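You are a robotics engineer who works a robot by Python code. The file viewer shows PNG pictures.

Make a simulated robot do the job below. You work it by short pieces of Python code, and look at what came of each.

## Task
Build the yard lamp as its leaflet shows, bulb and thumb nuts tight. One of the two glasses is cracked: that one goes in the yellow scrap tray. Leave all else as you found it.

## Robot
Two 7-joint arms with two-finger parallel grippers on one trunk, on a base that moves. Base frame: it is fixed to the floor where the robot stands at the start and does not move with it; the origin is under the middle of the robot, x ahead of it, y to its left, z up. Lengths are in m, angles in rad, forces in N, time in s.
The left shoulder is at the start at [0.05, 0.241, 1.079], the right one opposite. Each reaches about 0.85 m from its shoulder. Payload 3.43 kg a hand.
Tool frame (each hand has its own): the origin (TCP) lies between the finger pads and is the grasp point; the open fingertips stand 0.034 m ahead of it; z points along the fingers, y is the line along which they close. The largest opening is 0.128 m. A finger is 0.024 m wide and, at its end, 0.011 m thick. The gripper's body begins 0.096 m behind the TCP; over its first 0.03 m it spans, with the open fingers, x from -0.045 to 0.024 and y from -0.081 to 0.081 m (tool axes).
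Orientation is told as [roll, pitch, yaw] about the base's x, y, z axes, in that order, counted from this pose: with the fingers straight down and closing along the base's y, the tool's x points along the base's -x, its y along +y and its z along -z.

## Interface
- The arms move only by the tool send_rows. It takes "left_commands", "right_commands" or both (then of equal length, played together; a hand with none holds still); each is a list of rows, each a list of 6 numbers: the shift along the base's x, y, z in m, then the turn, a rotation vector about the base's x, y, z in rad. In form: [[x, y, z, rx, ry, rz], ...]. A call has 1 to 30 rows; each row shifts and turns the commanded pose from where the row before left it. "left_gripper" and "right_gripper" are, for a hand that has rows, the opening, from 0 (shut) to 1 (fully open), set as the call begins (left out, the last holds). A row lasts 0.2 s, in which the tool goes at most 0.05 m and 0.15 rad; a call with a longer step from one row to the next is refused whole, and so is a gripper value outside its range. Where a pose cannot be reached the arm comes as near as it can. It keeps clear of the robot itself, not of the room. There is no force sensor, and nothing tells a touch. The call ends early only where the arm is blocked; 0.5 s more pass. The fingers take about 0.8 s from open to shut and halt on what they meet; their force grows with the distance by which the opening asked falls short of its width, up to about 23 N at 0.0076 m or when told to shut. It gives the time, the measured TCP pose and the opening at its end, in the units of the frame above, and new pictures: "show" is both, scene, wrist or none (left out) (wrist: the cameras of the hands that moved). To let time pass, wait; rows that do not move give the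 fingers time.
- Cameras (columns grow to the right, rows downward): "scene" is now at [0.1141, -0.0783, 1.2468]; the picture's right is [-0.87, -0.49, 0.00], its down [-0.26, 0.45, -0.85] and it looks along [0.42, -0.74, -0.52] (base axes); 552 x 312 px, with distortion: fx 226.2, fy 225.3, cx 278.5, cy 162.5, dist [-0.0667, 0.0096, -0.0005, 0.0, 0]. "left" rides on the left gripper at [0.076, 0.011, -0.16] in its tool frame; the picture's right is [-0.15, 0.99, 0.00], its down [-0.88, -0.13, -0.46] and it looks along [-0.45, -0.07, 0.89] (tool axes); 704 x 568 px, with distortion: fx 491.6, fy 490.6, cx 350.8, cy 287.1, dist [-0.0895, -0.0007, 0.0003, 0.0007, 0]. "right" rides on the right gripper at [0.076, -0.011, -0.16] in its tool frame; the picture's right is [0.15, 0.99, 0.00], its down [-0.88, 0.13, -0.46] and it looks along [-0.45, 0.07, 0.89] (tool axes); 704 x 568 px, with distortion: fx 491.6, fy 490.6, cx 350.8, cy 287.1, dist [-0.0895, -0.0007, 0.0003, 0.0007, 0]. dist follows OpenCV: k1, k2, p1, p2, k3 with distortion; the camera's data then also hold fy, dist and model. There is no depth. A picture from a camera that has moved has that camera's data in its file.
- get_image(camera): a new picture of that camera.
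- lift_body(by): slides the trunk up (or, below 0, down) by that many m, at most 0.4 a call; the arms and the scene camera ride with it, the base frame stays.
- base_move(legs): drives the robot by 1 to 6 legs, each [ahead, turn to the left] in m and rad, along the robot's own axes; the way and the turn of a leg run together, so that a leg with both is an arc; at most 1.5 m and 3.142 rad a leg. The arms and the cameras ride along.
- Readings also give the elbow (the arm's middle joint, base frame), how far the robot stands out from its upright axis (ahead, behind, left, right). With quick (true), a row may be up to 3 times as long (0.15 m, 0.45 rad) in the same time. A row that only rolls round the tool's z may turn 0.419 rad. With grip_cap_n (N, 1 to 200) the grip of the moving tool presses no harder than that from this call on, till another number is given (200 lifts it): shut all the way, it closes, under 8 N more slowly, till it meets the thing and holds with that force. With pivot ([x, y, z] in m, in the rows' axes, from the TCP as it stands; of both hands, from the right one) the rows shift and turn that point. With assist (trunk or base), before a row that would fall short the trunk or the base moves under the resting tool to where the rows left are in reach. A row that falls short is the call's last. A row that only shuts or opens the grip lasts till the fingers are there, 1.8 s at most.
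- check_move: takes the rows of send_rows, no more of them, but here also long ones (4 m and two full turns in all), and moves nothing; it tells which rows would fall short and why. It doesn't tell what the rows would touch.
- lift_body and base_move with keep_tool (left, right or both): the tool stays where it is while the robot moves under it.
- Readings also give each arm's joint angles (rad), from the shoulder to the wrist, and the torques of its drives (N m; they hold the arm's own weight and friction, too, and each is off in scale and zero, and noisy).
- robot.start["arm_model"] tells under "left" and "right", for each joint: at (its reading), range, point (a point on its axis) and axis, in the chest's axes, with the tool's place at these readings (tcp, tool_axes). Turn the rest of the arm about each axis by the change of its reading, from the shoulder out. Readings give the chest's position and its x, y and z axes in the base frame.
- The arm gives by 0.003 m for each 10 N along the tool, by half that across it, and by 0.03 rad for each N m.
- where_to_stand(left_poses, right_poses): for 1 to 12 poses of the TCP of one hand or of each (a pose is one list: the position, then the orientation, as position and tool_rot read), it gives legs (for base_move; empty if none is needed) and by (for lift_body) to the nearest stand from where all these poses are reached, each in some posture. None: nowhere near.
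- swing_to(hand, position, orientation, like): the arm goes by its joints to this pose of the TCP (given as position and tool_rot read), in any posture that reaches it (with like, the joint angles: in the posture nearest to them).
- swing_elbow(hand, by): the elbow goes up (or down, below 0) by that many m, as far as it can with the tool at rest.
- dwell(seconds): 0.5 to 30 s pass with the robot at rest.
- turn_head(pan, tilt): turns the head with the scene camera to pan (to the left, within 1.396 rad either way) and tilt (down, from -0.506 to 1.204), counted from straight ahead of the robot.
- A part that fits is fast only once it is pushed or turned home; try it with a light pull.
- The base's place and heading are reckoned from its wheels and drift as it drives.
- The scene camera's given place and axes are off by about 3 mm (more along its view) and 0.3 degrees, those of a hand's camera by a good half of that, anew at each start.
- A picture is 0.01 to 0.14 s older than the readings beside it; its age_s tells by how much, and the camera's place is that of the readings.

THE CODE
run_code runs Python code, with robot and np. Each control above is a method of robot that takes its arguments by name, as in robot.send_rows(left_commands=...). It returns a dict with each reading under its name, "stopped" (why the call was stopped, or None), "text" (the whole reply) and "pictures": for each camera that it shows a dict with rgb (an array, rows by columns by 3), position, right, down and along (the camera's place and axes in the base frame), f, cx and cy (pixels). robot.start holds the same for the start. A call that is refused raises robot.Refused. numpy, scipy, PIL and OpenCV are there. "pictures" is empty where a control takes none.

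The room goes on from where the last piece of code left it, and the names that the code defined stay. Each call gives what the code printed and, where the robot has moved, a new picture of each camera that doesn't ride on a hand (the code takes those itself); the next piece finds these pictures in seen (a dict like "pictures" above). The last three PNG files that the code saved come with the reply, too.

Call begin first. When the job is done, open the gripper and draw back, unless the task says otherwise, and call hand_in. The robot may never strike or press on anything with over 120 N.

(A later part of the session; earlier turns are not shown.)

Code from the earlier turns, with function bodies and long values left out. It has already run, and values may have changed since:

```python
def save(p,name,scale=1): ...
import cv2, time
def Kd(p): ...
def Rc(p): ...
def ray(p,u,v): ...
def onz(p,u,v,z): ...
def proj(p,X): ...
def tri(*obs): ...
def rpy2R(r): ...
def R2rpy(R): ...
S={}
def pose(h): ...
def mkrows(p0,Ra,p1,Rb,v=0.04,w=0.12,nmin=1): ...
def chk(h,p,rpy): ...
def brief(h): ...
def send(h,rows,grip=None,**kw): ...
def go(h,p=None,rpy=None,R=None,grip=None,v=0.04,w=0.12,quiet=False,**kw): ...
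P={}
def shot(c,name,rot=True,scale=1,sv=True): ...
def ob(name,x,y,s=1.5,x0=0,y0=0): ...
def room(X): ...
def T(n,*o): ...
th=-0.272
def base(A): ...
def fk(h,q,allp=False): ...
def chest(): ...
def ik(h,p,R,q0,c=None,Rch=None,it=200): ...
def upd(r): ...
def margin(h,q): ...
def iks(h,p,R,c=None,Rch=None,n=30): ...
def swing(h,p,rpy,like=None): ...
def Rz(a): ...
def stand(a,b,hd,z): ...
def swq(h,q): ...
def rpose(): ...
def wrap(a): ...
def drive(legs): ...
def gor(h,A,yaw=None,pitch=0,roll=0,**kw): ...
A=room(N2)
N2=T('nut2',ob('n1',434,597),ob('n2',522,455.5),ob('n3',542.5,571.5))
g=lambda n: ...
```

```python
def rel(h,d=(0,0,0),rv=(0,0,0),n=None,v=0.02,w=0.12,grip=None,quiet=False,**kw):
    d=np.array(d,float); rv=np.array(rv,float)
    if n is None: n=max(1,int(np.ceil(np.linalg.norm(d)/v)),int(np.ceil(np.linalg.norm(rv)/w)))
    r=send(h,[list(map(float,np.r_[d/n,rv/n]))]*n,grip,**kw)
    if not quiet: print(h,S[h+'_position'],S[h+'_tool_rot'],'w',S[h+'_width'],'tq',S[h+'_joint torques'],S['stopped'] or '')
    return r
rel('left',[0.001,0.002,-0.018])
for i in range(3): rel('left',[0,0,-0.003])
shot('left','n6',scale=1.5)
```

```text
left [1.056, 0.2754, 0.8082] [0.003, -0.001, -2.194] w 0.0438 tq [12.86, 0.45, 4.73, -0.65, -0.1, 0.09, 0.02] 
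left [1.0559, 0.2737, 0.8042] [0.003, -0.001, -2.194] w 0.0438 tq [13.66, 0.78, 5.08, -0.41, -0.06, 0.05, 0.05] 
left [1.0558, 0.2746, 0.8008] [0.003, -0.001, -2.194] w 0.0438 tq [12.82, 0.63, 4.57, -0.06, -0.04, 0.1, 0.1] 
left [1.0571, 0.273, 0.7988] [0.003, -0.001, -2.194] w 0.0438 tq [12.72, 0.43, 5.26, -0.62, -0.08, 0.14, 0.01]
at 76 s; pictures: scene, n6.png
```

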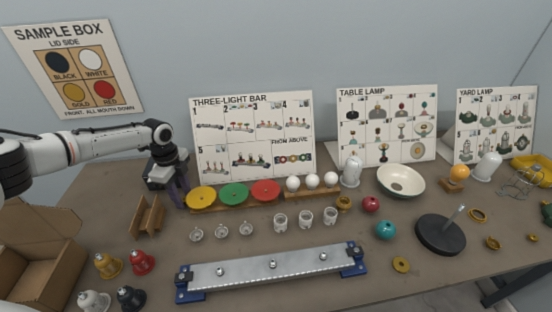

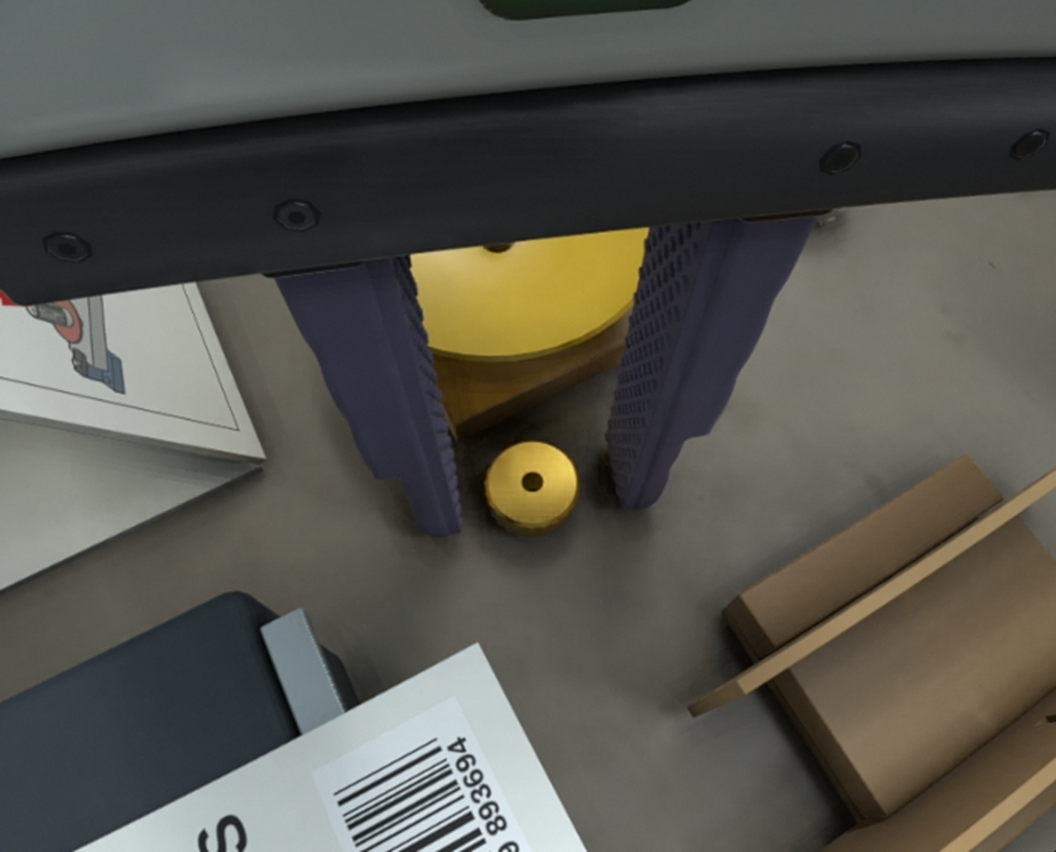

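```python
for i in range(4):
    rel('left',[0,0,-0.002])
    if S['left_joint torques'][0]<11.3: break
shot('left','n7',scale=1.5)
```

```text
left [1.0576, 0.2733, 0.7956] [0.003, -0.001, -2.194] w 0.0438 tq [12.9, 0.96, 4.7, -0.74, 0.03, 0.0, 0.06] 
left [1.0558, 0.2741, 0.7947] [0.003, -0.001, -2.194] w 0.0438 tq [13.08, 2.48, 4.53, -0.17, -0.09, 0.09, 0.13] 
left [1.056, 0.2743, 0.7944] [0.003, -0.001, -2.194] w 0.0438 tq [11.92, 0.63, 4.37, -0.51, -0.02, 0.21, 0.06] 
left [1.0561, 0.2742, 0.7943] [0.0, 0.0, -2.193] w 0.0441 tq [9.92, 0.37, 3.7, -0.19, -0.02, 0.54, 0.05]
at 78 s; pictures: scene, n7.png
```

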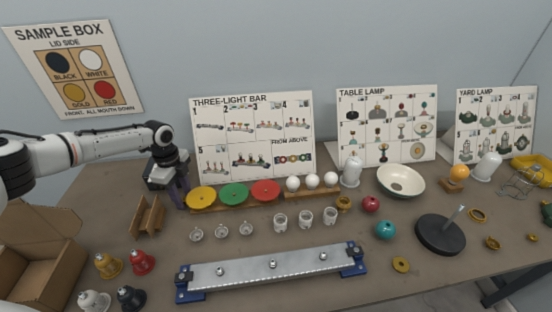

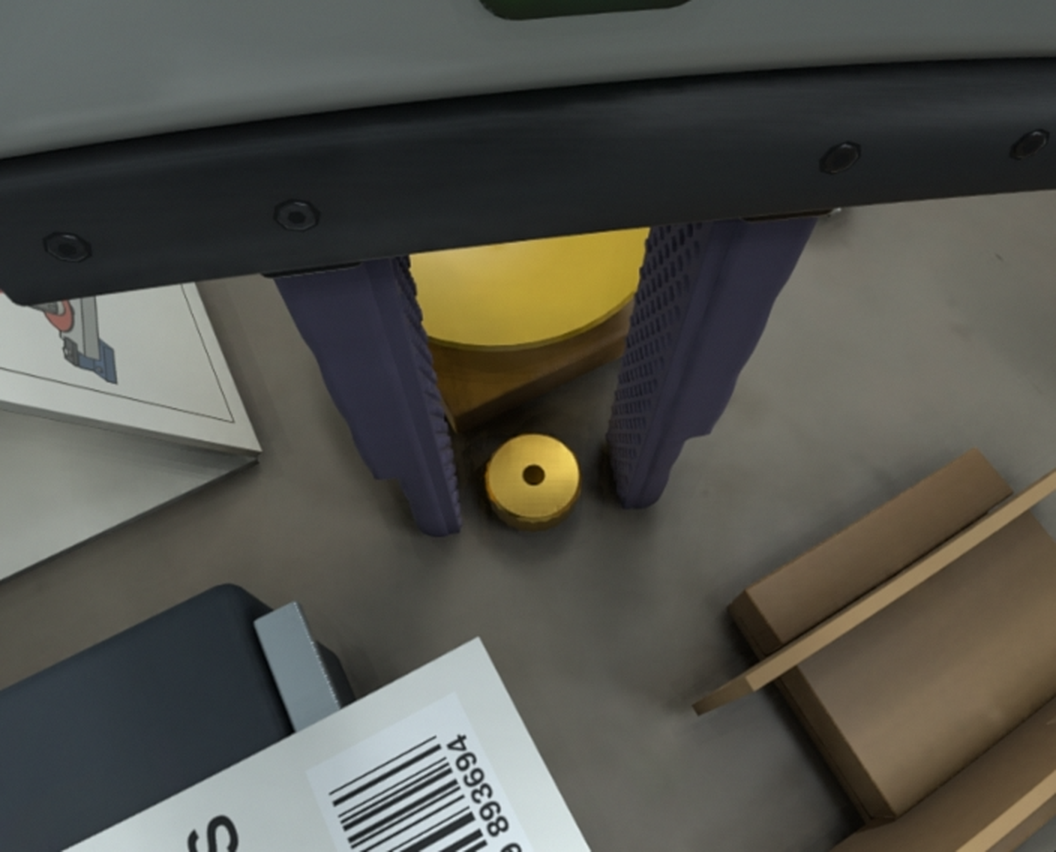

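```python
ZT=0.7605
rel('left',[0,0,0.0058])
def grip(h,g,cap=None,n=1):
    kw={} if cap is None else {'grip_cap_n':cap}
    r=send(h,[[0.]*6]*n,g,**kw); print(h,'width',S[h+'_width'],S[h+'_position']); return r
grip('left',0,cap=200)
shot('left','n8',scale=1.5)
rel('left',[0,0,0.10])
shot('left','n9',scale=1.5)
```

```text
left [1.0564, 0.2734, 0.7967] [0.005, 0.0, -2.195] w 0.044 tq [13.87, 1.82, 4.92, 0.34, -0.1, 0.04, 0.09] 
left width 0.0246 [1.0559, 0.2735, 0.798]
left [1.0573, 0.2737, 0.8966] [0.006, 0.0, -2.195] w 0.0246 tq [13.06, -1.25, 5.2, -0.53, 0.05, 0.05, 0.02]
at 82 s; pictures: scene, n8.png, n9.png
```

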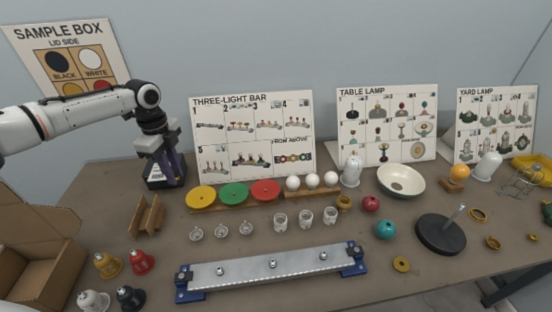

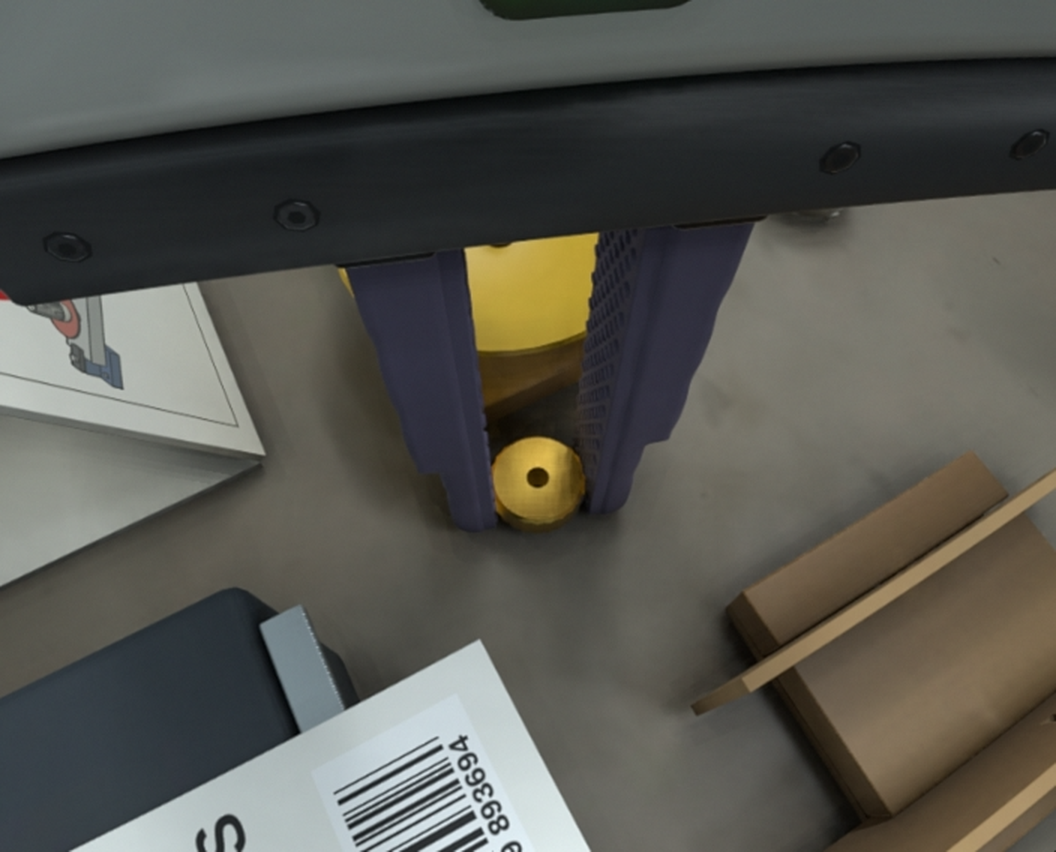

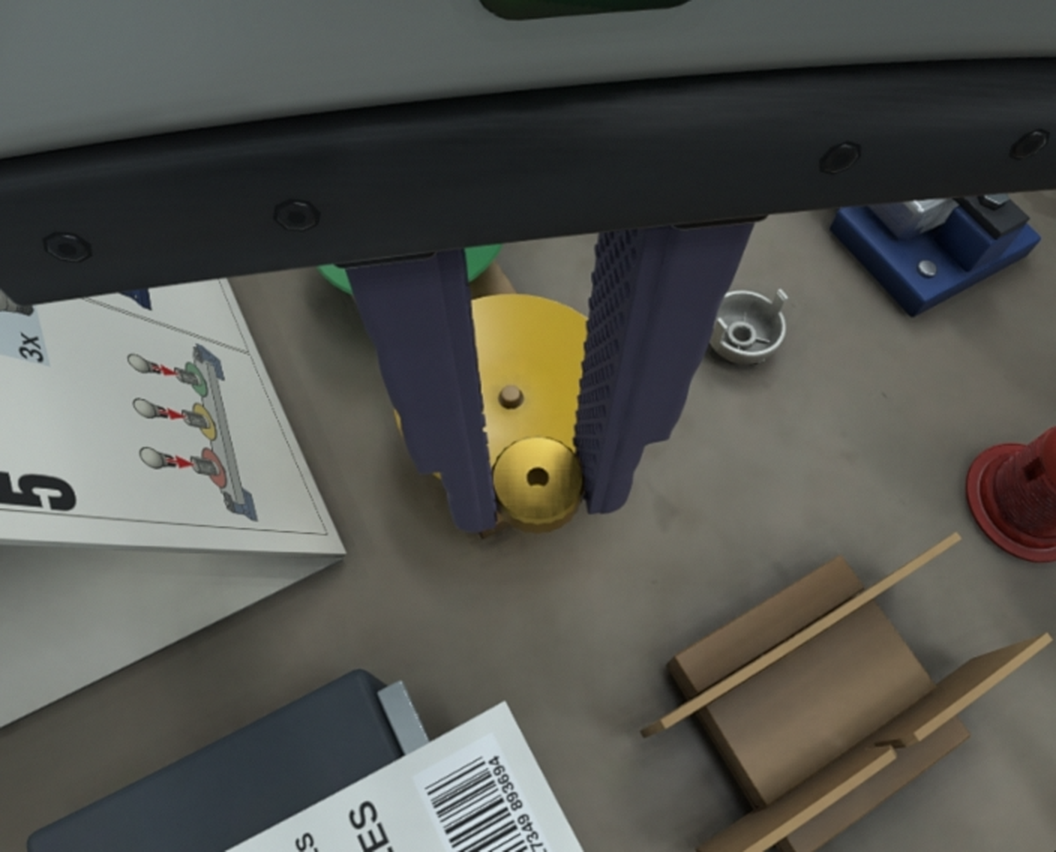

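```python
rel('left',[-0.02,0,0.08],v=0.04)
gor('left',[0.75,0.42,1.03],-1.6)
def frame(z,xh):
    z=np.array(z,float); z/=np.linalg.norm(z); x=np.array(xh,float); x=x-z*(x@z); x/=np.linalg.norm(x); return np.array([x,np.cross(z,x),z]).T
c0=np.array([0,0,1.18])
Rr=frame([np.cos(0.6),np.sin(0.6),-0.1],[0,0,1])
for m,q,el in iks('right',[0.30,-0.15,0.92],Rr,c0,np.eye(3),40)[:14]: print('  ',round(m,2),q,el)
for q in ([1.6,0.7,1.2,0.6,0.5,0.6,1.0],[1.3,1.0,0,0.6,0,0.3,0],[0.4,0.6,0,1.2,0,0.2,0]):
    p,R=fk('right',q); c,Rch=chest(); print(p+c0,room(c+Rch@p),R[:,0])
```

```text
left [1.0374, 0.2729, 0.9764] [0.005, 0.0, -2.195] w 0.0246 tq [12.46, -2.92, 6.1, -0.76, -0.02, -0.06, 0.02] 
left [0.8321, 0.2049, 1.0296] [-0.004, 0.002, -1.869] w 0.0246 q [1.857, 1.033, -1.614, 2.028, 1.794, -1.691, -0.138] elb [0.8609, 0.5017, 1.227] stop None t 84.5
   0.07 [-0.8606 -0.3172  0.3307  2.4424 -1.6143  1.0525 -1.5487] [-0.1624 -0.1506  0.9723]
   0.07 [ 2.6908  1.8591  2.3083  2.4424 -1.6452 -0.7029 -1.0362] [ 0.0175 -0.5342  1.0821]
   0.07 [-0.9626  0.1138  0.1362  2.4426 -1.4484  0.5976 -1.5724] [-0.1911 -0.279   0.9879]
   0.07 [-0.7266  1.1646 -0.5116  2.4426 -1.7194 -0.5496 -1.0058] [-0.0243 -0.522   1.0701]
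   0.07 [-0.9643  0.7472 -0.1311  2.4427 -2.56   -0.1452 -0.2858] [-0.127  -0.4498  1.033 ]
   0.07 [-0.9866  0.4118  0.0195  2.4427 -1.1875  0.2989 -1.7491] [-0.1758 -0.3655  1.0067]
   0.07 [-0.9852  0.5527 -0.0388  2.4427 -0.8147  0.1752 -2.0838] [-0.1592 -0.4032  1.0172]
   0.07 [-0.9695  0.1668  0.1158  2.4427  1.7228 -0.5434  1.5554] [-0.1905 -0.2948  0.9909]
   0.07 [ 0.8782  1.2926 -2.2662  2.4428 -1.5254 -1.0593 -1.0423] [ 0.1188 -0.535   1.1063]
   0.07 [-0.8893 -0.23    0.2859  2.4429  1.5555 -0.9587  1.5972] [-0.1732 -0.1759  0.9741]
   0.07 [-0.7478  1.1488 -0.4848  2.4429 -1.7289 -0.5313 -1.0015] [-0.0292 -0.5201  1.0686]
   0.07 [-0.0846  1.3401 -1.2318  2.4429  1.5386  0.8148  2.0975] [ 0.0491 -0.5386  1.0904]
   0.07 [-0.3959  1.2962 -0.8941  2.443  -1.6366 -0.7237 -1.0384] [ 0.0233 -0.5353  1.0837]
   0.07 [-0.9869  0.4907 -0.0121  2.443   2.113  -0.2262  1.2554] [-0.1672 -0.387   1.0125]
[ 0.3125 -0.9568  1.2656] [ 0.1415 -0.6332  1.2652] [ 0.2722 -0.0238  0.9619]
[ 0.5182 -0.8433  1.4213] [ 0.3761 -0.6215  1.4208] [ 0.2416 -0.6591 -0.7122]
[ 0.687  -0.5108  1.0215] [ 0.6735 -0.3965  1.021 ] [ 0.1601 -0.5564 -0.8154]
at 84 s; pictures: scene
```

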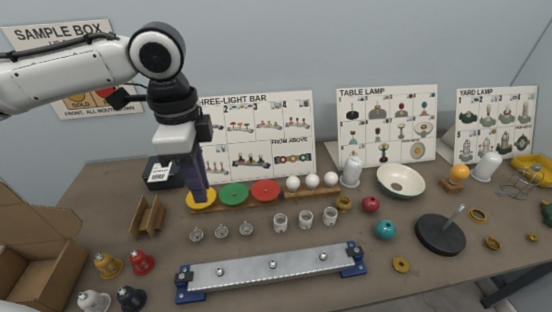

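```python
Rr=frame([np.cos(0.6),np.sin(0.6),-0.1],[0,0,1])
qt,e,el=ik('right',[0.28,-0.16,0.84],Rr,[-0.8,0.3,-0.1,2.0,-1.4,0.6,-1.5],c0,np.eye(3)); print(qt,e,el)
def pathchk(h,qa,qb,n=6):
    c,Rch=chest()
    for t in np.linspace(0,1,n)[1:]:
        p,R,pts,_=fk(h,np.array(qa)*(1-t)+np.array(qb)*t,True)
        print('   tcp',room(c+Rch@p).round(2),'wrist',room(c+Rch@pts[5]).round(2),'elb',room(c+Rch@pts[3]).round(2))
W=[S['right_joint angles'],[1.8,0.5,1.5,0.8,0.3,0.7,1.0],[1.2,1.1,0,0.6,-0.5,0.3,-0.3],[0.1,0.9,0,1.0,-1.2,0.2,-1.2],[-0.7,0.6,0,1.7,-1.3,0.3,-1.5],qt]
for a,b in zip(W[:-1],W[1:]): print(b); pathchk('right',a,b,4)
```

```text
[-0.9467  0.0925  0.1315  2.1608 -1.1246  0.6876 -1.9985] 2.1080688205989028e-05 [-0.1886 -0.2723  0.9836]
[1.8, 0.5, 1.5, 0.8, 0.3, 0.7, 1.0]
   tcp [ 0.32 -0.34  1.13] wrist [ 0.35 -0.26  1.35] elb [0.38 0.03 1.43]
   tcp [ 0.21 -0.48  1.17] wrist [ 0.34 -0.36  1.33] elb [ 0.4  -0.07  1.34]
   tcp [ 0.17 -0.59  1.23] wrist [ 0.34 -0.43  1.28] elb [ 0.38 -0.14  1.24]
[1.2, 1.1, 0, 0.6, -0.5, 0.3, -0.3]
   tcp [ 0.12 -0.58  1.42] wrist [ 0.28 -0.44  1.3 ] elb [ 0.33 -0.17  1.2 ]
   tcp [ 0.25 -0.59  1.49] wrist [ 0.27 -0.45  1.3 ] elb [ 0.28 -0.18  1.17]
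   tcp [ 0.36 -0.64  1.38] wrist [ 0.27 -0.46  1.25] elb [ 0.22 -0.18  1.15]
[0.1, 0.9, 0, 1.0, -1.2, 0.2, -1.2]
   tcp [ 0.47 -0.63  1.21] wrist [ 0.32 -0.45  1.14] elb [ 0.22 -0.17  1.09]
   tcp [ 0.51 -0.58  1.01] wrist [ 0.34 -0.41  1.02] elb [ 0.19 -0.15  1.03]
   tcp [ 0.48 -0.49  0.82] wrist [ 0.31 -0.35  0.9 ] elb [ 0.15 -0.11  0.99]
[-0.7, 0.6, 0, 1.7, -1.3, 0.3, -1.5]
   tcp [ 0.49 -0.35  0.72] wrist [ 0.3  -0.26  0.84] elb [ 0.11 -0.07  0.96]
   tcp [ 0.46 -0.2   0.66] wrist [ 0.27 -0.16  0.8 ] elb [ 0.06 -0.02  0.96]
   tcp [ 0.42 -0.06  0.65] wrist [ 0.23 -0.06  0.79] elb [0.01 0.03 0.97]
[-0.9467  0.0925  0.1315  2.1608 -1.1246  0.6876 -1.9985]
   tcp [0.44 0.02 0.7 ] wrist [ 0.23 -0.01  0.8 ] elb [-0.    0.09  0.97]
   tcp [0.45 0.07 0.76] wrist [0.23 0.03 0.83] elb [-0.01  0.15  0.97]
   tcp [0.46 0.1  0.84] wrist [0.23 0.06 0.86] elb [-0.01  0.2   0.98]
at 84 s; pictures: none, as the robot has not moved
```

```python
drive([[0,-0.45]])
W=[[1.8,0.5,1.5,0.8,0.3,0.7,1.0],[1.2,1.1,0,0.6,-0.5,0.3,-0.3],[0.1,0.9,0,1.0,-1.2,0.2,-1.2],[-0.7,0.6,0,1.7,-1.3,0.3,-1.5],qt]
for q in W:
    try: swq('right',q)
    except robot.Refused as e: print(e); break
print(S['stands out'])
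```

```text
stopped None room pose [ 0.282   0.3631 -0.894 ] [0.464, 0.28, 0.56, 0.5]
-> [-0.3417 -0.3702  1.2283] [-0.2297 -0.4484  1.2283]
right [-0.343, -0.3694, 1.2276] [0.569, 1.326, 0.612] w 0.1278 q [1.787, 0.499, 1.485, 0.803, 0.328, 0.7, 0.988] elb [0.1128, -0.167, 1.2391] stop None t 89.1
-> [-0.2315 -0.5336  1.3783] [-0.0796 -0.5761  1.3783]
right [-0.2309, -0.5334, 1.3783] [-2.173, -0.237, -0.091] w 0.1278 q [-0.749, 2.042, -0.009, 0.602, -0.941, -0.719, 2.131] elb [-0.0455, -0.0735, 1.2679] stop None t 97.5
-> [-0.0443 -0.5026  0.8204] [ 0.0923 -0.4961  0.8204]
right [-0.0449, -0.5023, 0.8208] [0.364, 1.193, 2.091] w 0.1278 q [0.101, 0.899, 0.0, 0.997, -1.166, 0.201, -1.237] elb [-0.042, 0.0052, 0.9905] stop None t 101.8
-> [ 0.1918 -0.1373  0.6473] [ 0.2216 -0.0807  0.6473]
right [0.1911, -0.1365, 0.6464] [-0.008, 0.924, 2.412] w 0.1278 q [-0.7, 0.613, -0.012, 1.705, -1.304, 0.281, -1.484] elb [-0.0587, 0.2012, 0.9705] stop None t 104.1
-> [ 0.331  -0.0449  0.8391] [0.3309 0.0457 0.8391]
right [0.3308, -0.0457, 0.8393] [0.029, 1.468, 2.601] w 0.1278 q [-0.948, 0.093, 0.129, 2.166, -1.134, 0.681, -1.993] elb [0.0459, 0.3454, 0.9824] stop None t 105.7
[0.464, 0.28, 0.559, 0.347]
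at 106 s; pictures: scene
```

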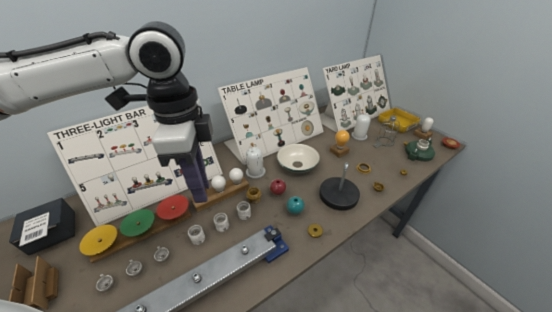

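```python
drive([[0,wrap(-1.60-rpose()[2])],[0.33,0]])
drive([[0,wrap(-1.15-rpose()[2])]])
brief('left'); print(room(pose('left')[0]))
```

```text
stopped None room pose [ 0.2732  0.0389 -1.589 ] [0.464, 0.28, 0.56, 0.347]
stopped None room pose [ 0.2739  0.0364 -1.163 ] [0.464, 0.28, 0.559, 0.347]
left [0.5845, -0.3941, 1.0305] [-0.006, 0.004, -2.581] w 0.0246 q [1.859, 1.035, -1.618, 2.025, 1.796, -1.689, -0.145] elb [0.7981, -0.1867, 1.2281] stop None t 111.8
[ 0.6689 -0.2226  1.0305]
at 112 s; pictures: scene
```

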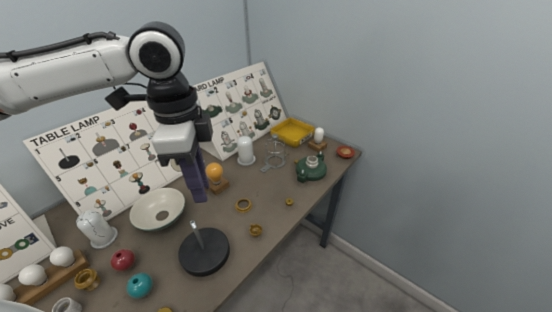

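```python
drive([[0,-0.4],[0.09,0],[0,0.4]])
gor('left',[0.66,-0.40,0.96],-1.6)
upd(robot.dwell(seconds=0.5))
shot('left','m1',scale=1.5)
```

```text
stopped None room pose [ 0.2794 -0.051  -1.163 ] [0.465, 0.28, 0.559, 0.347]
left [0.5289, -0.5606, 0.9608] [0.004, -0.002, -1.868] w 0.0246 q [1.712, 0.785, -1.709, 1.758, 1.656, -1.515, 0.529] elb [0.7341, -0.343, 1.2097] stop None t 117.2
at 118 s; pictures: scene, m1.png
```

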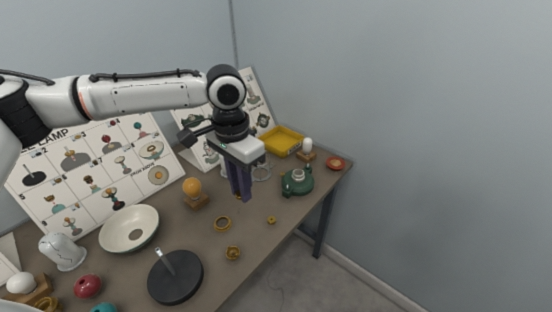

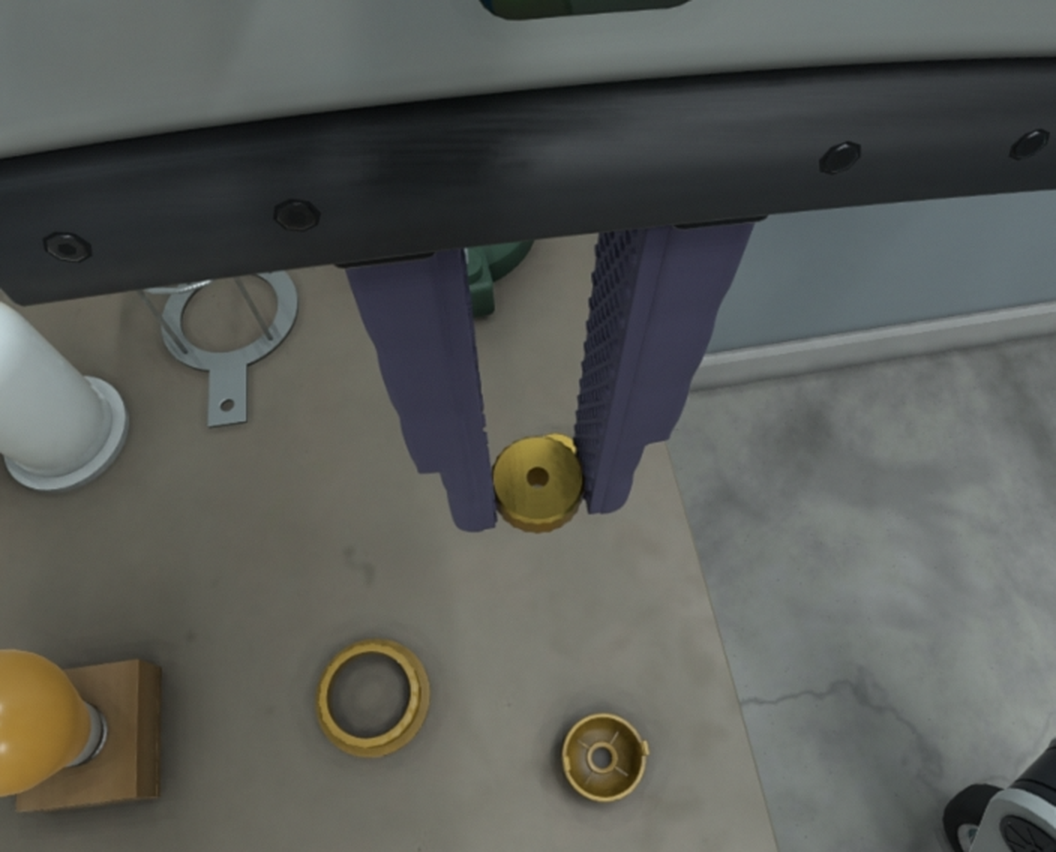

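```python
for n,x,y,z in [('spot',390,505,ZT),('nut1',558,455,0.773),('holeL',227,405,0.763),('ring',372,697,0.77),('edge',700,580,ZT)]: print(n,room(onz(*ob('m1',x,y),z)))
X=onz(*ob('m1',390,505),ZT)
go('left',[X[0],X[1],0.83],[0,0,-1.6+th])
go('left',[X[0],X[1],0.801],[0,0,-1.6+th],v=0.015)
for i in range(3):
    rel('left',[0,0,-0.0015])
shot('left','m2',scale=1.5)
```

```text
spot [ 0.723  -0.4684  0.7605]
nut1 [ 0.6331 -0.4759  0.773 ]
holeL [ 0.8083 -0.5424  0.763 ]
ring [ 0.7386 -0.3729  0.77  ]
edge [ 0.5751 -0.402   0.7605]
left [0.5739, -0.6452, 0.8329] [-0.004, -0.001, -1.868] w 0.0246 q [1.459, 0.599, -1.765, 1.218, 1.576, -1.295, 0.192] elb [0.6956, -0.3826, 1.1494] stop None t 119.2
left [0.5694, -0.645, 0.7994] [-0.002, 0.0, -1.878] w 0.0246 q [1.393, 0.565, -1.766, 1.164, 1.548, -1.243, 0.173] elb [0.684, -0.3817, 1.132] stop None t 120.2
left [0.5696, -0.6466, 0.7977] [-0.004, 0.0, -1.878] w 0.0246 tq [16.22, 0.0, 5.25, 0.36, -0.07, 0.15, 0.08] 
left [0.57, -0.647, 0.7962] [-0.002, 0.0, -1.878] w 0.0246 tq [15.04, -0.84, 4.83, 0.09, -0.14, 0.2, 0.05] 
left [0.5699, -0.647, 0.7962] [-0.002, 0.0, -1.878] w 0.0246 tq [13.74, -0.68, 3.99, 0.03, -0.13, 0.32, 0.02]
at 122 s; pictures: scene, m2.png
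```

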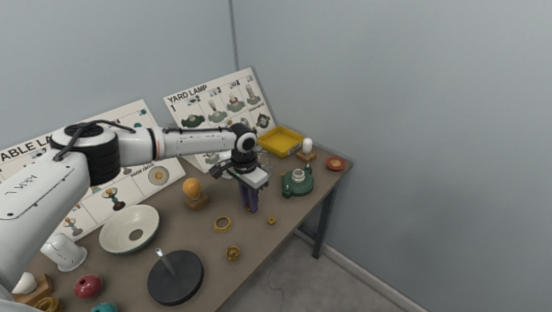

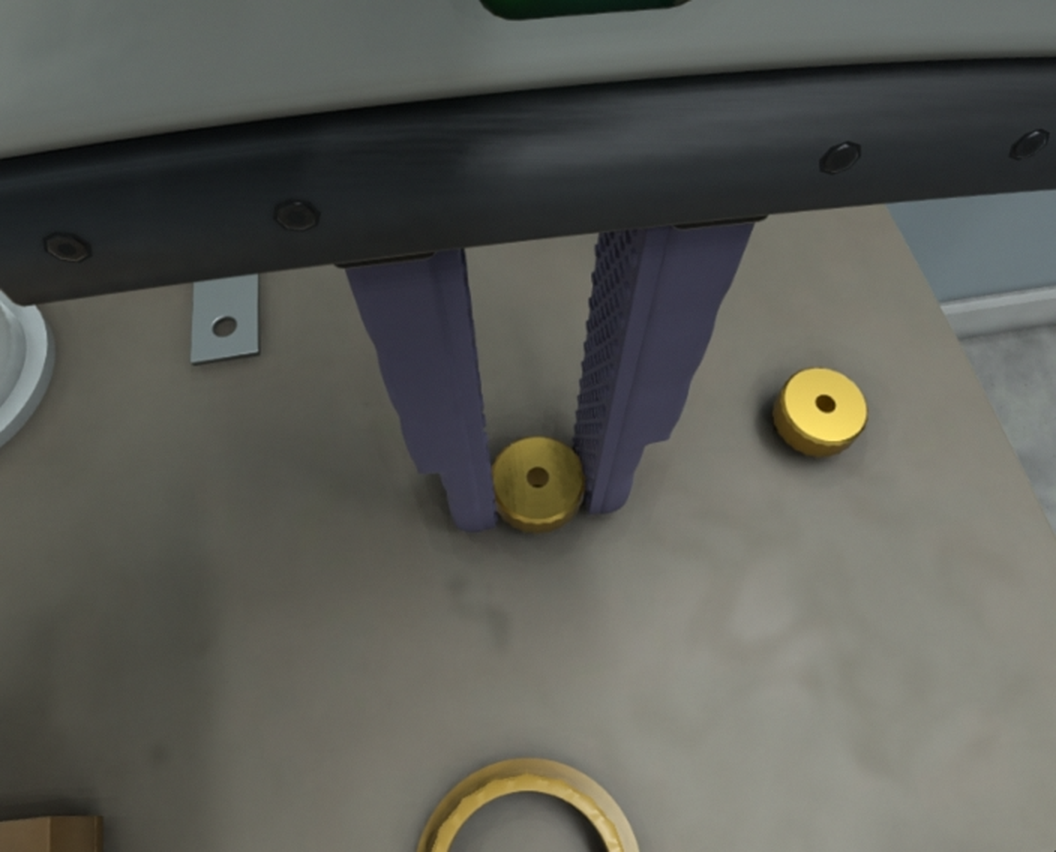

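```python
grip('left',0.045/0.128,n=3)
rel('left',[0,0,0.06])
gor('left',[0.72,-0.42,1.02],-1.4,grip=1)
gor('left',[0.88,-0.05,1.02],-0.2)
upd(robot.dwell(seconds=0.5))
shot('left','g1',scale=1.5)
gor('left',[0.92,0.04,1.0],-0.5)
upd(robot.dwell(seconds=0.5))
shot('left','g2',scale=1.5)
```

```text
left width 0.0445 [0.5703, -0.6468, 0.7938]
left [0.5696, -0.647, 0.8535] [0.0, 0.0, -1.876] w 0.0445 tq [15.48, -0.74, 5.76, -0.03, 0.1, -0.04, -0.01] 
left [0.5819, -0.5964, 1.0226] [-0.005, -0.002, -1.672] w 0.1275 q [1.792, 0.785, -1.637, 1.517, 1.726, -1.665, 0.497] elb [0.7332, -0.3397, 1.2285] stop None t 125.3
left [0.8309, -0.2853, 1.0193] [0.006, 0.005, -0.473] w 0.1275 q [1.792, 1.955, -1.468, 1.974, 1.616, -1.894, 0.984] elb [0.7788, -0.0064, 1.1613] stop None t 128.2
left [0.8995, -0.209, 0.998] [-0.009, 0.001, -0.769] w 0.1275 q [1.569, 2.143, -1.405, 1.803, 1.618, -1.73, 0.328] elb [0.7487, 0.0471, 1.1871] stop None t 129.7
at 130 s; pictures: scene, g1.png, g2.png
```

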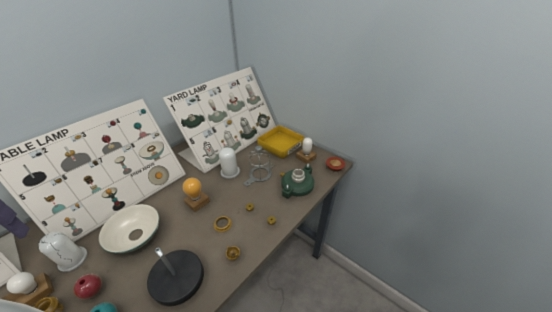

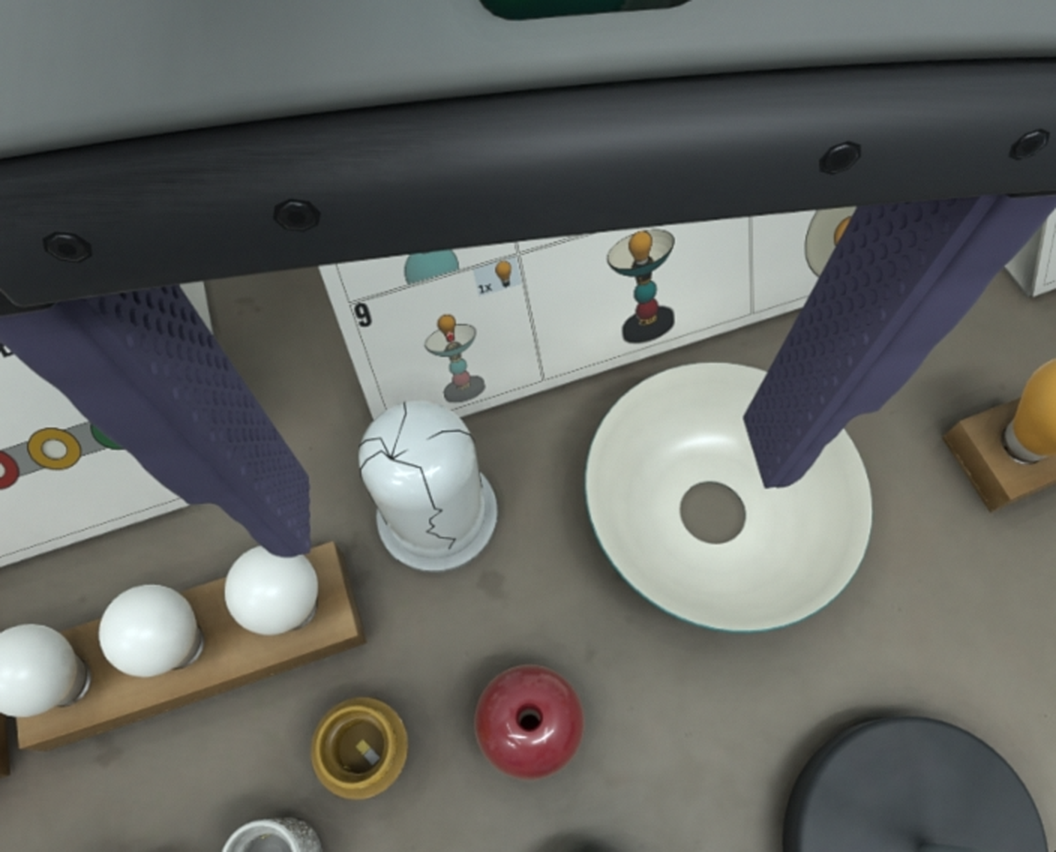

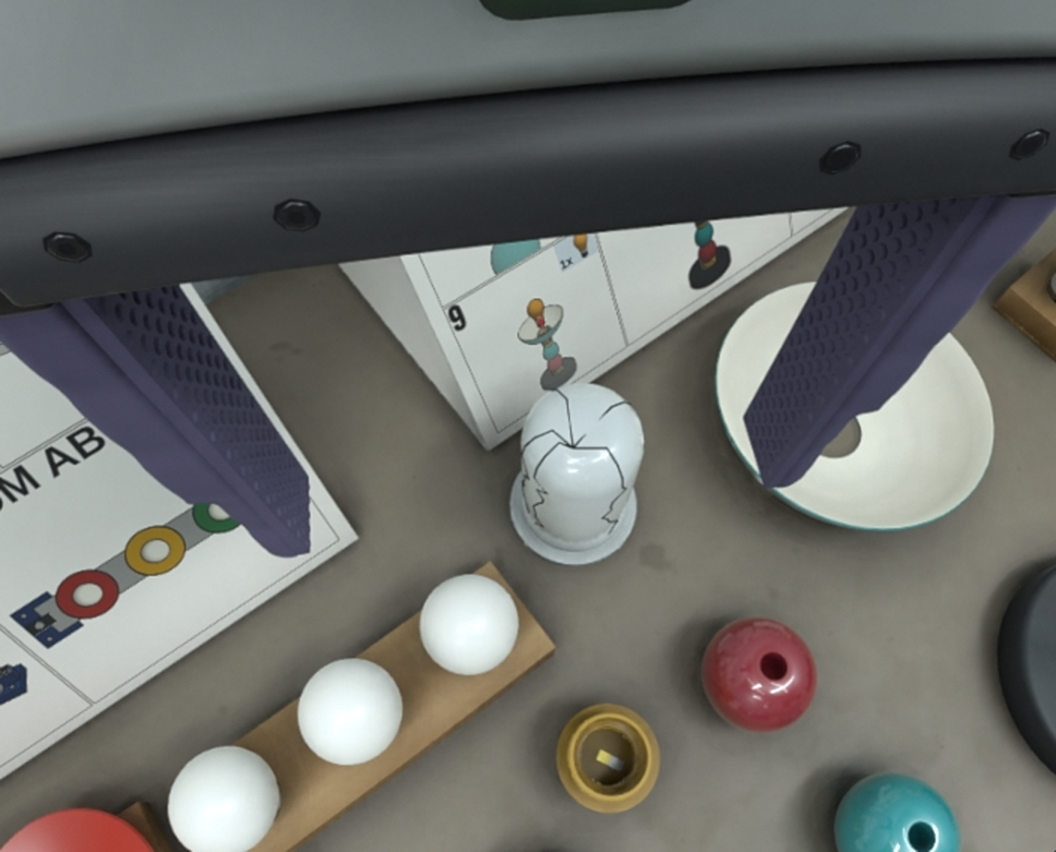

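```python
def circ(pts):
    pts=np.array(pts)[:,:2]; A=np.c_[2*pts,np.ones(len(pts))]; s=np.linalg.lstsq(A,(pts**2).sum(1),rcond=None)[0]
    r=np.sqrt(s[2]+s[0]**2+s[1]**2); return s[:2],r,np.abs(np.linalg.norm(pts-s[:2],axis=1)-r).max()
c1=circ([onz(*ob('g1',x,y),0.763) for x,y in [(376,515),(432,571),(497,512),(398,560),(478,553),(488,481)]])
c2=circ([onz(*ob('g2',x,y),0.763) for x,y in [(510,507),(575,565),(636,510),(530,549),(620,546),(517,477)]])
print(c1,c2)
T('crack star',ob('g1',392,457),ob('g2',573,445))
T('leaflet corner',ob('g1',358,320),ob('g2',453,318))
G=np.r_[(c1[0]+c2[0])/2,0.86]; print(room(G))
for z in (0.84,0.85,0.86,0.87):
    print(z,[(proj(P[n],[G[0],G[1],z])[0]*-1+[703.5,567.5])*1.5 for n in('g1','g2')])
print(np.linalg.norm(onz(*ob('g2',522,440),0.84)-onz(*ob('g2',644,440),0.84)))
```

```text
(array([ 0.9238, -0.2821]), np.float64(0.036188685311318435), np.float64(8.433303232062428e-05)) (array([ 0.9228, -0.2804]), np.float64(0.03588586096002265), np.float64(0.00022690051396480337))
crack star [ 0.9217 -0.2698  0.8618] [0.0004, 0.0004] room [ 0.9603 -0.0123  0.8618]
leaflet corner [ 1.0194 -0.3003  0.8373] [0.0012, 0.0012] room [ 1.0626 -0.0154  0.8373]
[ 0.9649 -0.0228  0.86  ]
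0.84 [array([417.7597, 461.7171]), array([582.2252, 445.2274])]
0.85 [array([414.8744, 453.5105]), array([583.6095, 436.0663])]
0.86 [array([411.8459, 444.8871]), array([585.066 , 426.4139])]
0.87 [array([408.6634, 435.8152]), array([586.6005, 416.2305])]
0.05831967728112671
at 130 s; pictures: none, as the robot has not moved
```

```python
go('left',[G[0],G[1],0.95],[0,0,-0.3+th],grip=0.080/0.128)
go('left',[G[0],G[1],0.90],[0,0,-0.3+th],v=0.025)
shot('left','g3',scale=1.5)
```

```text
left [0.921, -0.2814, 0.9511] [0.003, 0.002, -0.571] w 0.0802 q [1.518, 1.916, -1.525, 1.642, 1.587, -1.569, 0.59] elb [0.7855, -0.0159, 1.1893] stop None t 131.3
left [0.9248, -0.2811, 0.9007] [-0.001, -0.006, -0.574] w 0.0802 q [1.484, 1.906, -1.648, 1.625, 1.59, -1.405, 0.579] elb [0.785, -0.017, 1.1838] stop None t 132.4
at 132 s; pictures: scene, g3.png
```

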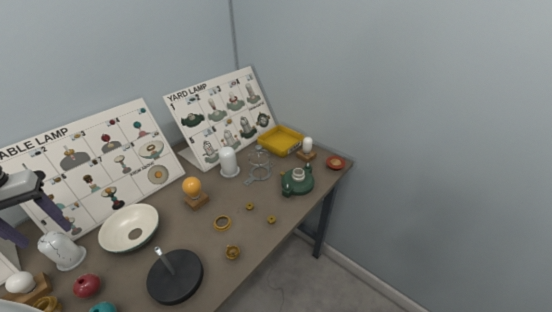

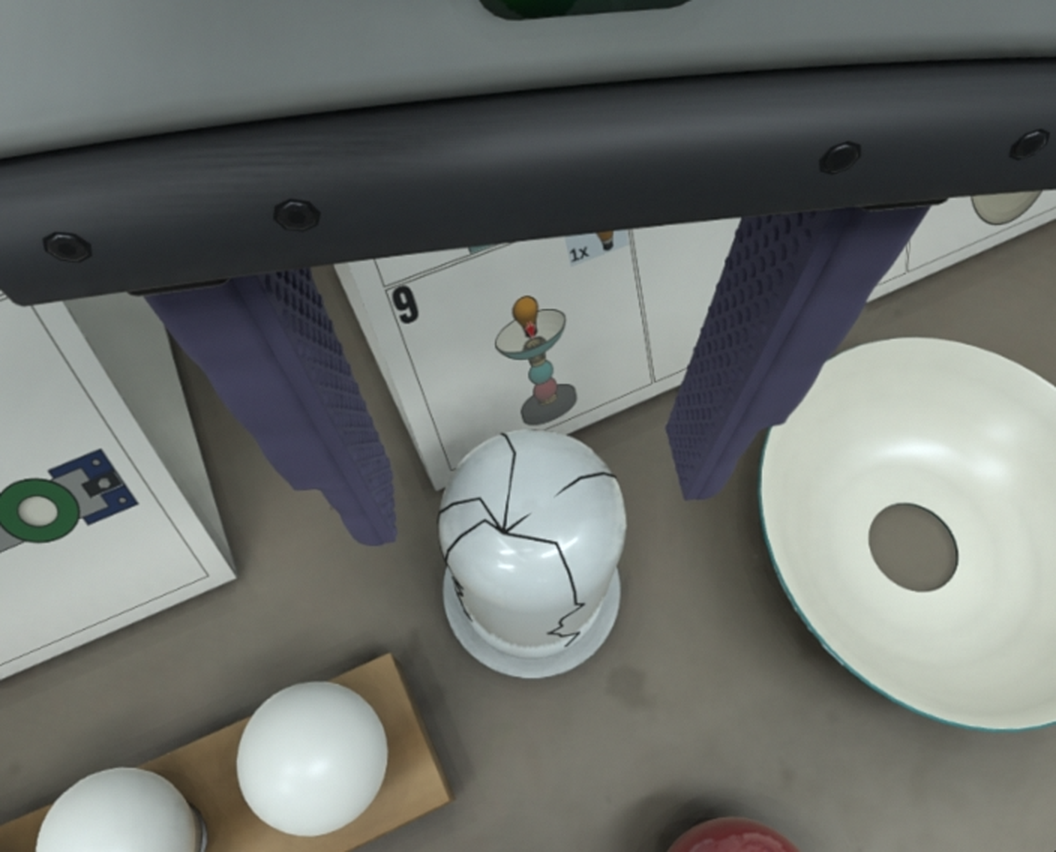

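```python
T('crack star',ob('g1',392,457),ob('g2',573,445),ob('g3',504,531))
print(circ([onz(*ob('g3',x,y),0.763) for x,y in [(443,595),(470,655),(530,678),(595,652),(620,595)]]))
rel('left',[-0.001,0,-0.058],v=0.015)
grip('left',0,cap=14)
ZG=S['left_position'][2]
shot('left','g4',scale=1.2)
rel('left',[0,0,0.04],v=0.01)
shot('left','g5',scale=1.2)
```

```text
crack star [ 0.9217 -0.2696  0.862 ] [0.0005, 0.0003, 0.0004] room [ 0.9602 -0.0121  0.862 ]
(array([ 0.9238, -0.2818]), np.float64(0.03591295130054272), np.float64(0.00022162414141761733))
left [0.9231, -0.281, 0.8432] [-0.001, -0.006, -0.576] w 0.0802 tq [3.26, 2.13, 5.63, 0.22, -0.15, 0.04, 0.08] 
left width 0.0579 [0.9231, -0.2808, 0.8432]
left [0.9226, -0.2809, 0.8835] [-0.001, -0.006, -0.576] w 0.0578 tq [3.5, 0.94, 6.38, -0.46, 0.01, 0.04, 0.0]
at 136 s; pictures: scene, g4.png, g5.png
```

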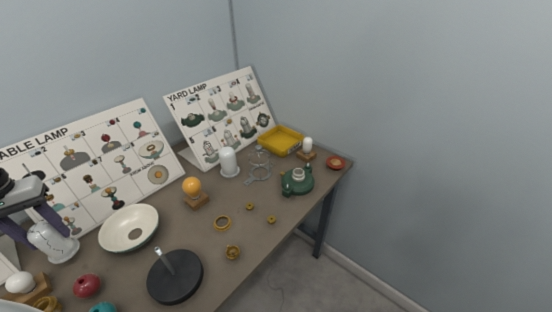

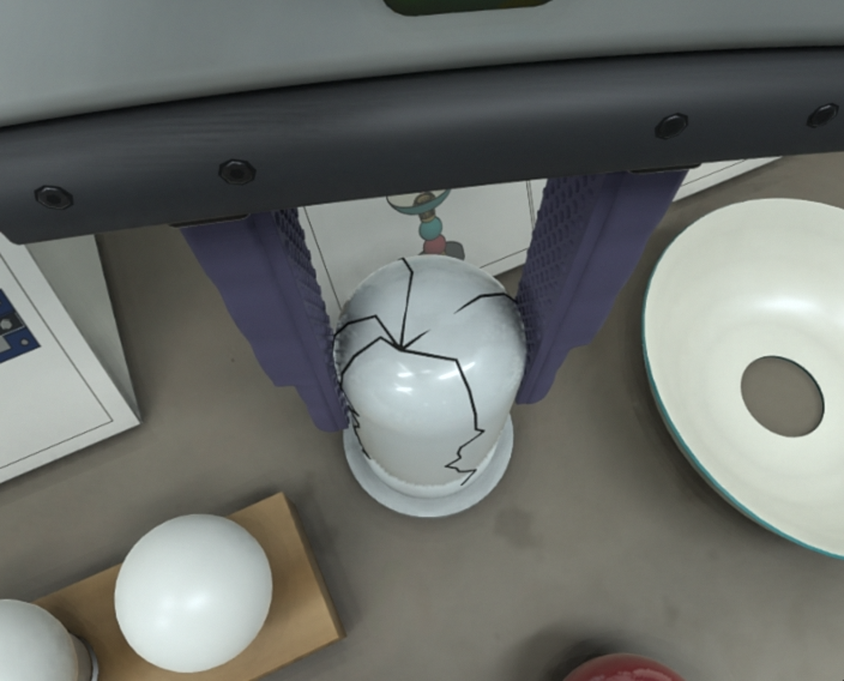

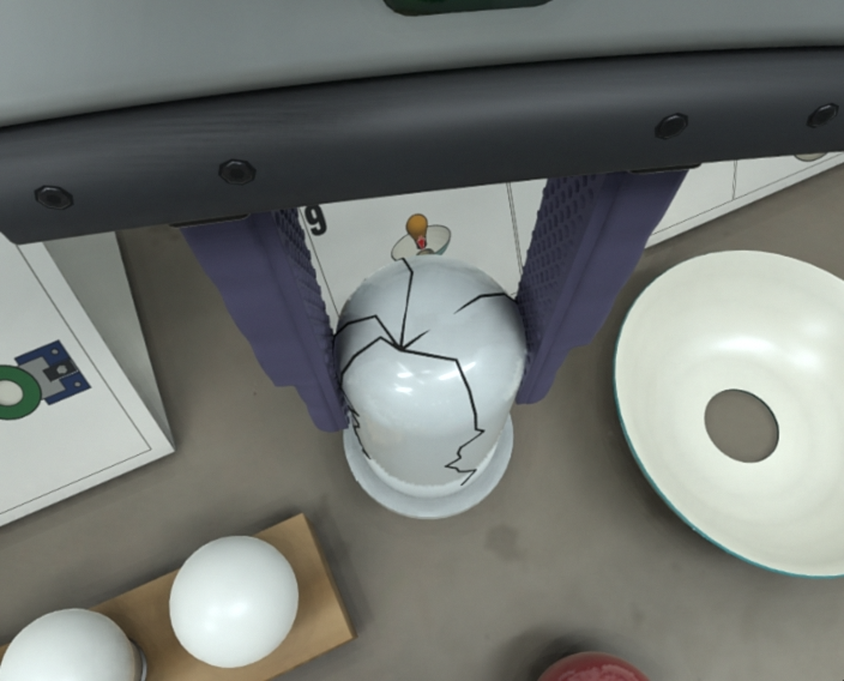

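```python
gor('left',[0.93,-0.03,1.0],-0.3)
gor('left',[0.70,-0.30,1.04],-1.3)
print('baseboard',room(onz(*ob('m1',700,390),0)),room(onz(*ob('m1',1050,337),0)))
print('baseboard top',room(onz(*ob('m1',706,355),0.1)))
print(tri(ob('body',406,400,1.2),ob('body2',440,672,1.2)))
print(tri(ob('body',371,294,1.2),ob('body2',398,553,1.2)))
print(tri(ob('body',583,207,1.2),ob('body2',618,427,1.2)))
for n,x,y in [('a4',524,319),('a4',677,295),('a4',752,398),('a4',577,440)]: print(room(onz(*ob(n,x,y),0.797)))
print(rpose())
```

```text
left [0.8874, -0.2792, 1.0] [-0.003, 0.002, -0.572] w 0.0578 q [1.506, 1.955, -1.339, 1.772, 1.634, -1.735, 0.688] elb [0.7788, -0.0035, 1.1863] stop None t 138.1
left [0.5948, -0.4791, 1.0411] [0.0, 0.002, -1.569] w 0.0578 q [1.552, 1.086, -1.222, 1.997, 1.707, -1.876, 0.798] elb [0.7851, -0.2639, 1.1818] stop None t 140.9
baseboard [ 0.2748 -0.8974  0.    ] [-0.4312 -0.8937  0.    ]
baseboard top [ 0.2822 -0.9081  0.1   ]
(array([0.1351, 0.1879, 0.3985]), [0.0024, 0.0024])
(array([ 0.1337, -0.0662,  0.398 ]), [0.0003, 0.0003])
(array([-0.077 ,  0.2114,  0.655 ]), [0.0008, 0.0008])
[ 0.9368 -0.7331  0.797 ]
[ 0.932  -0.8776  0.797 ]
[ 0.7948 -0.873   0.797 ]
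[ 0.7939 -0.7243  0.797 ]
[ 0.2794 -0.051  -1.163 ]
at 141 s; pictures: scene
```

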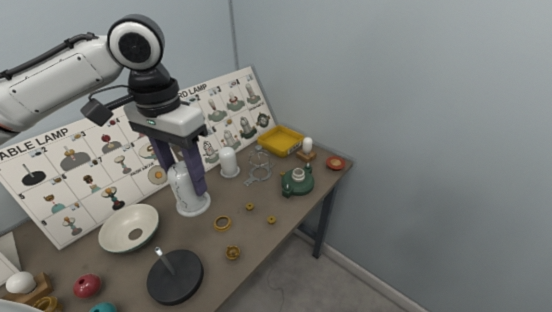

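```python
def r2b(p):
    x,y,h=S['robot x, y, heading']; return Rz(h)@np.array(p,float)+[x,y,0]
gor('left',[0.78,-0.15,1.04],-1.0)
hd=S['robot x, y, heading'][2]
go('right',r2b([0.27,-0.10,0.84]),R=Rz(hd)@frame([np.cos(0.95),np.sin(0.95),-0.1],[0,0,1]),grip=0.0)
print(S['stands out'])
def goto_xy(a,b):
    p=rpose(); d=np.array([a,b])-p[:2]
    return [[0,wrap(np.arctan2(d[1],d[0])-p[2])],[np.linalg.norm(d),0]]
drive(goto_xy(0.20,-0.365))
drive([[0,wrap(-0.9-rpose()[2])]])
```

```text
left [0.7103, -0.3516, 1.0398] [0.004, -0.002, -1.272] w 0.0578 q [1.497, 1.696, -1.148, 2.201, 1.785, -1.847, 0.698] elb [0.8048, -0.0781, 1.1887] stop None t 142.5
right [0.1926, -0.4048, 0.8411] [0.017, 1.471, 2.672] w 0.0 q [-0.803, 0.312, -0.012, 2.135, -1.232, 0.77, -1.843] elb [-0.0976, -0.0243, 0.9596] stop None t 143.7
[0.334, 0.28, 0.613, 0.394]
stopped None room pose [ 0.202  -0.3697 -1.825 ] [0.335, 0.28, 0.613, 0.395]
stopped None room pose [ 0.1996 -0.3703 -0.922 ] [0.335, 0.28, 0.613, 0.395]
at 151 s; pictures: scene
```

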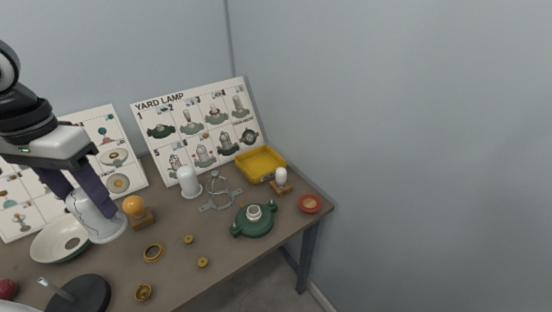

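```python
r=drive([[0.12,0]])
print('right tcp',room(pose('right')[0]),'left',room(pose('left')[0]))
r=upd(robot.turn_head(pan=0.35,tilt=0.75))
p=shot('scene','s1',scale=2.5)
```

```text
stopped None room pose [ 0.273  -0.4614 -0.919 ] [0.335, 0.28, 0.613, 0.395]
right tcp [ 0.3566 -0.7374  0.8402] left [ 0.7815 -0.4373  1.0398]
at 153 s; pictures: scene, s1.png
```

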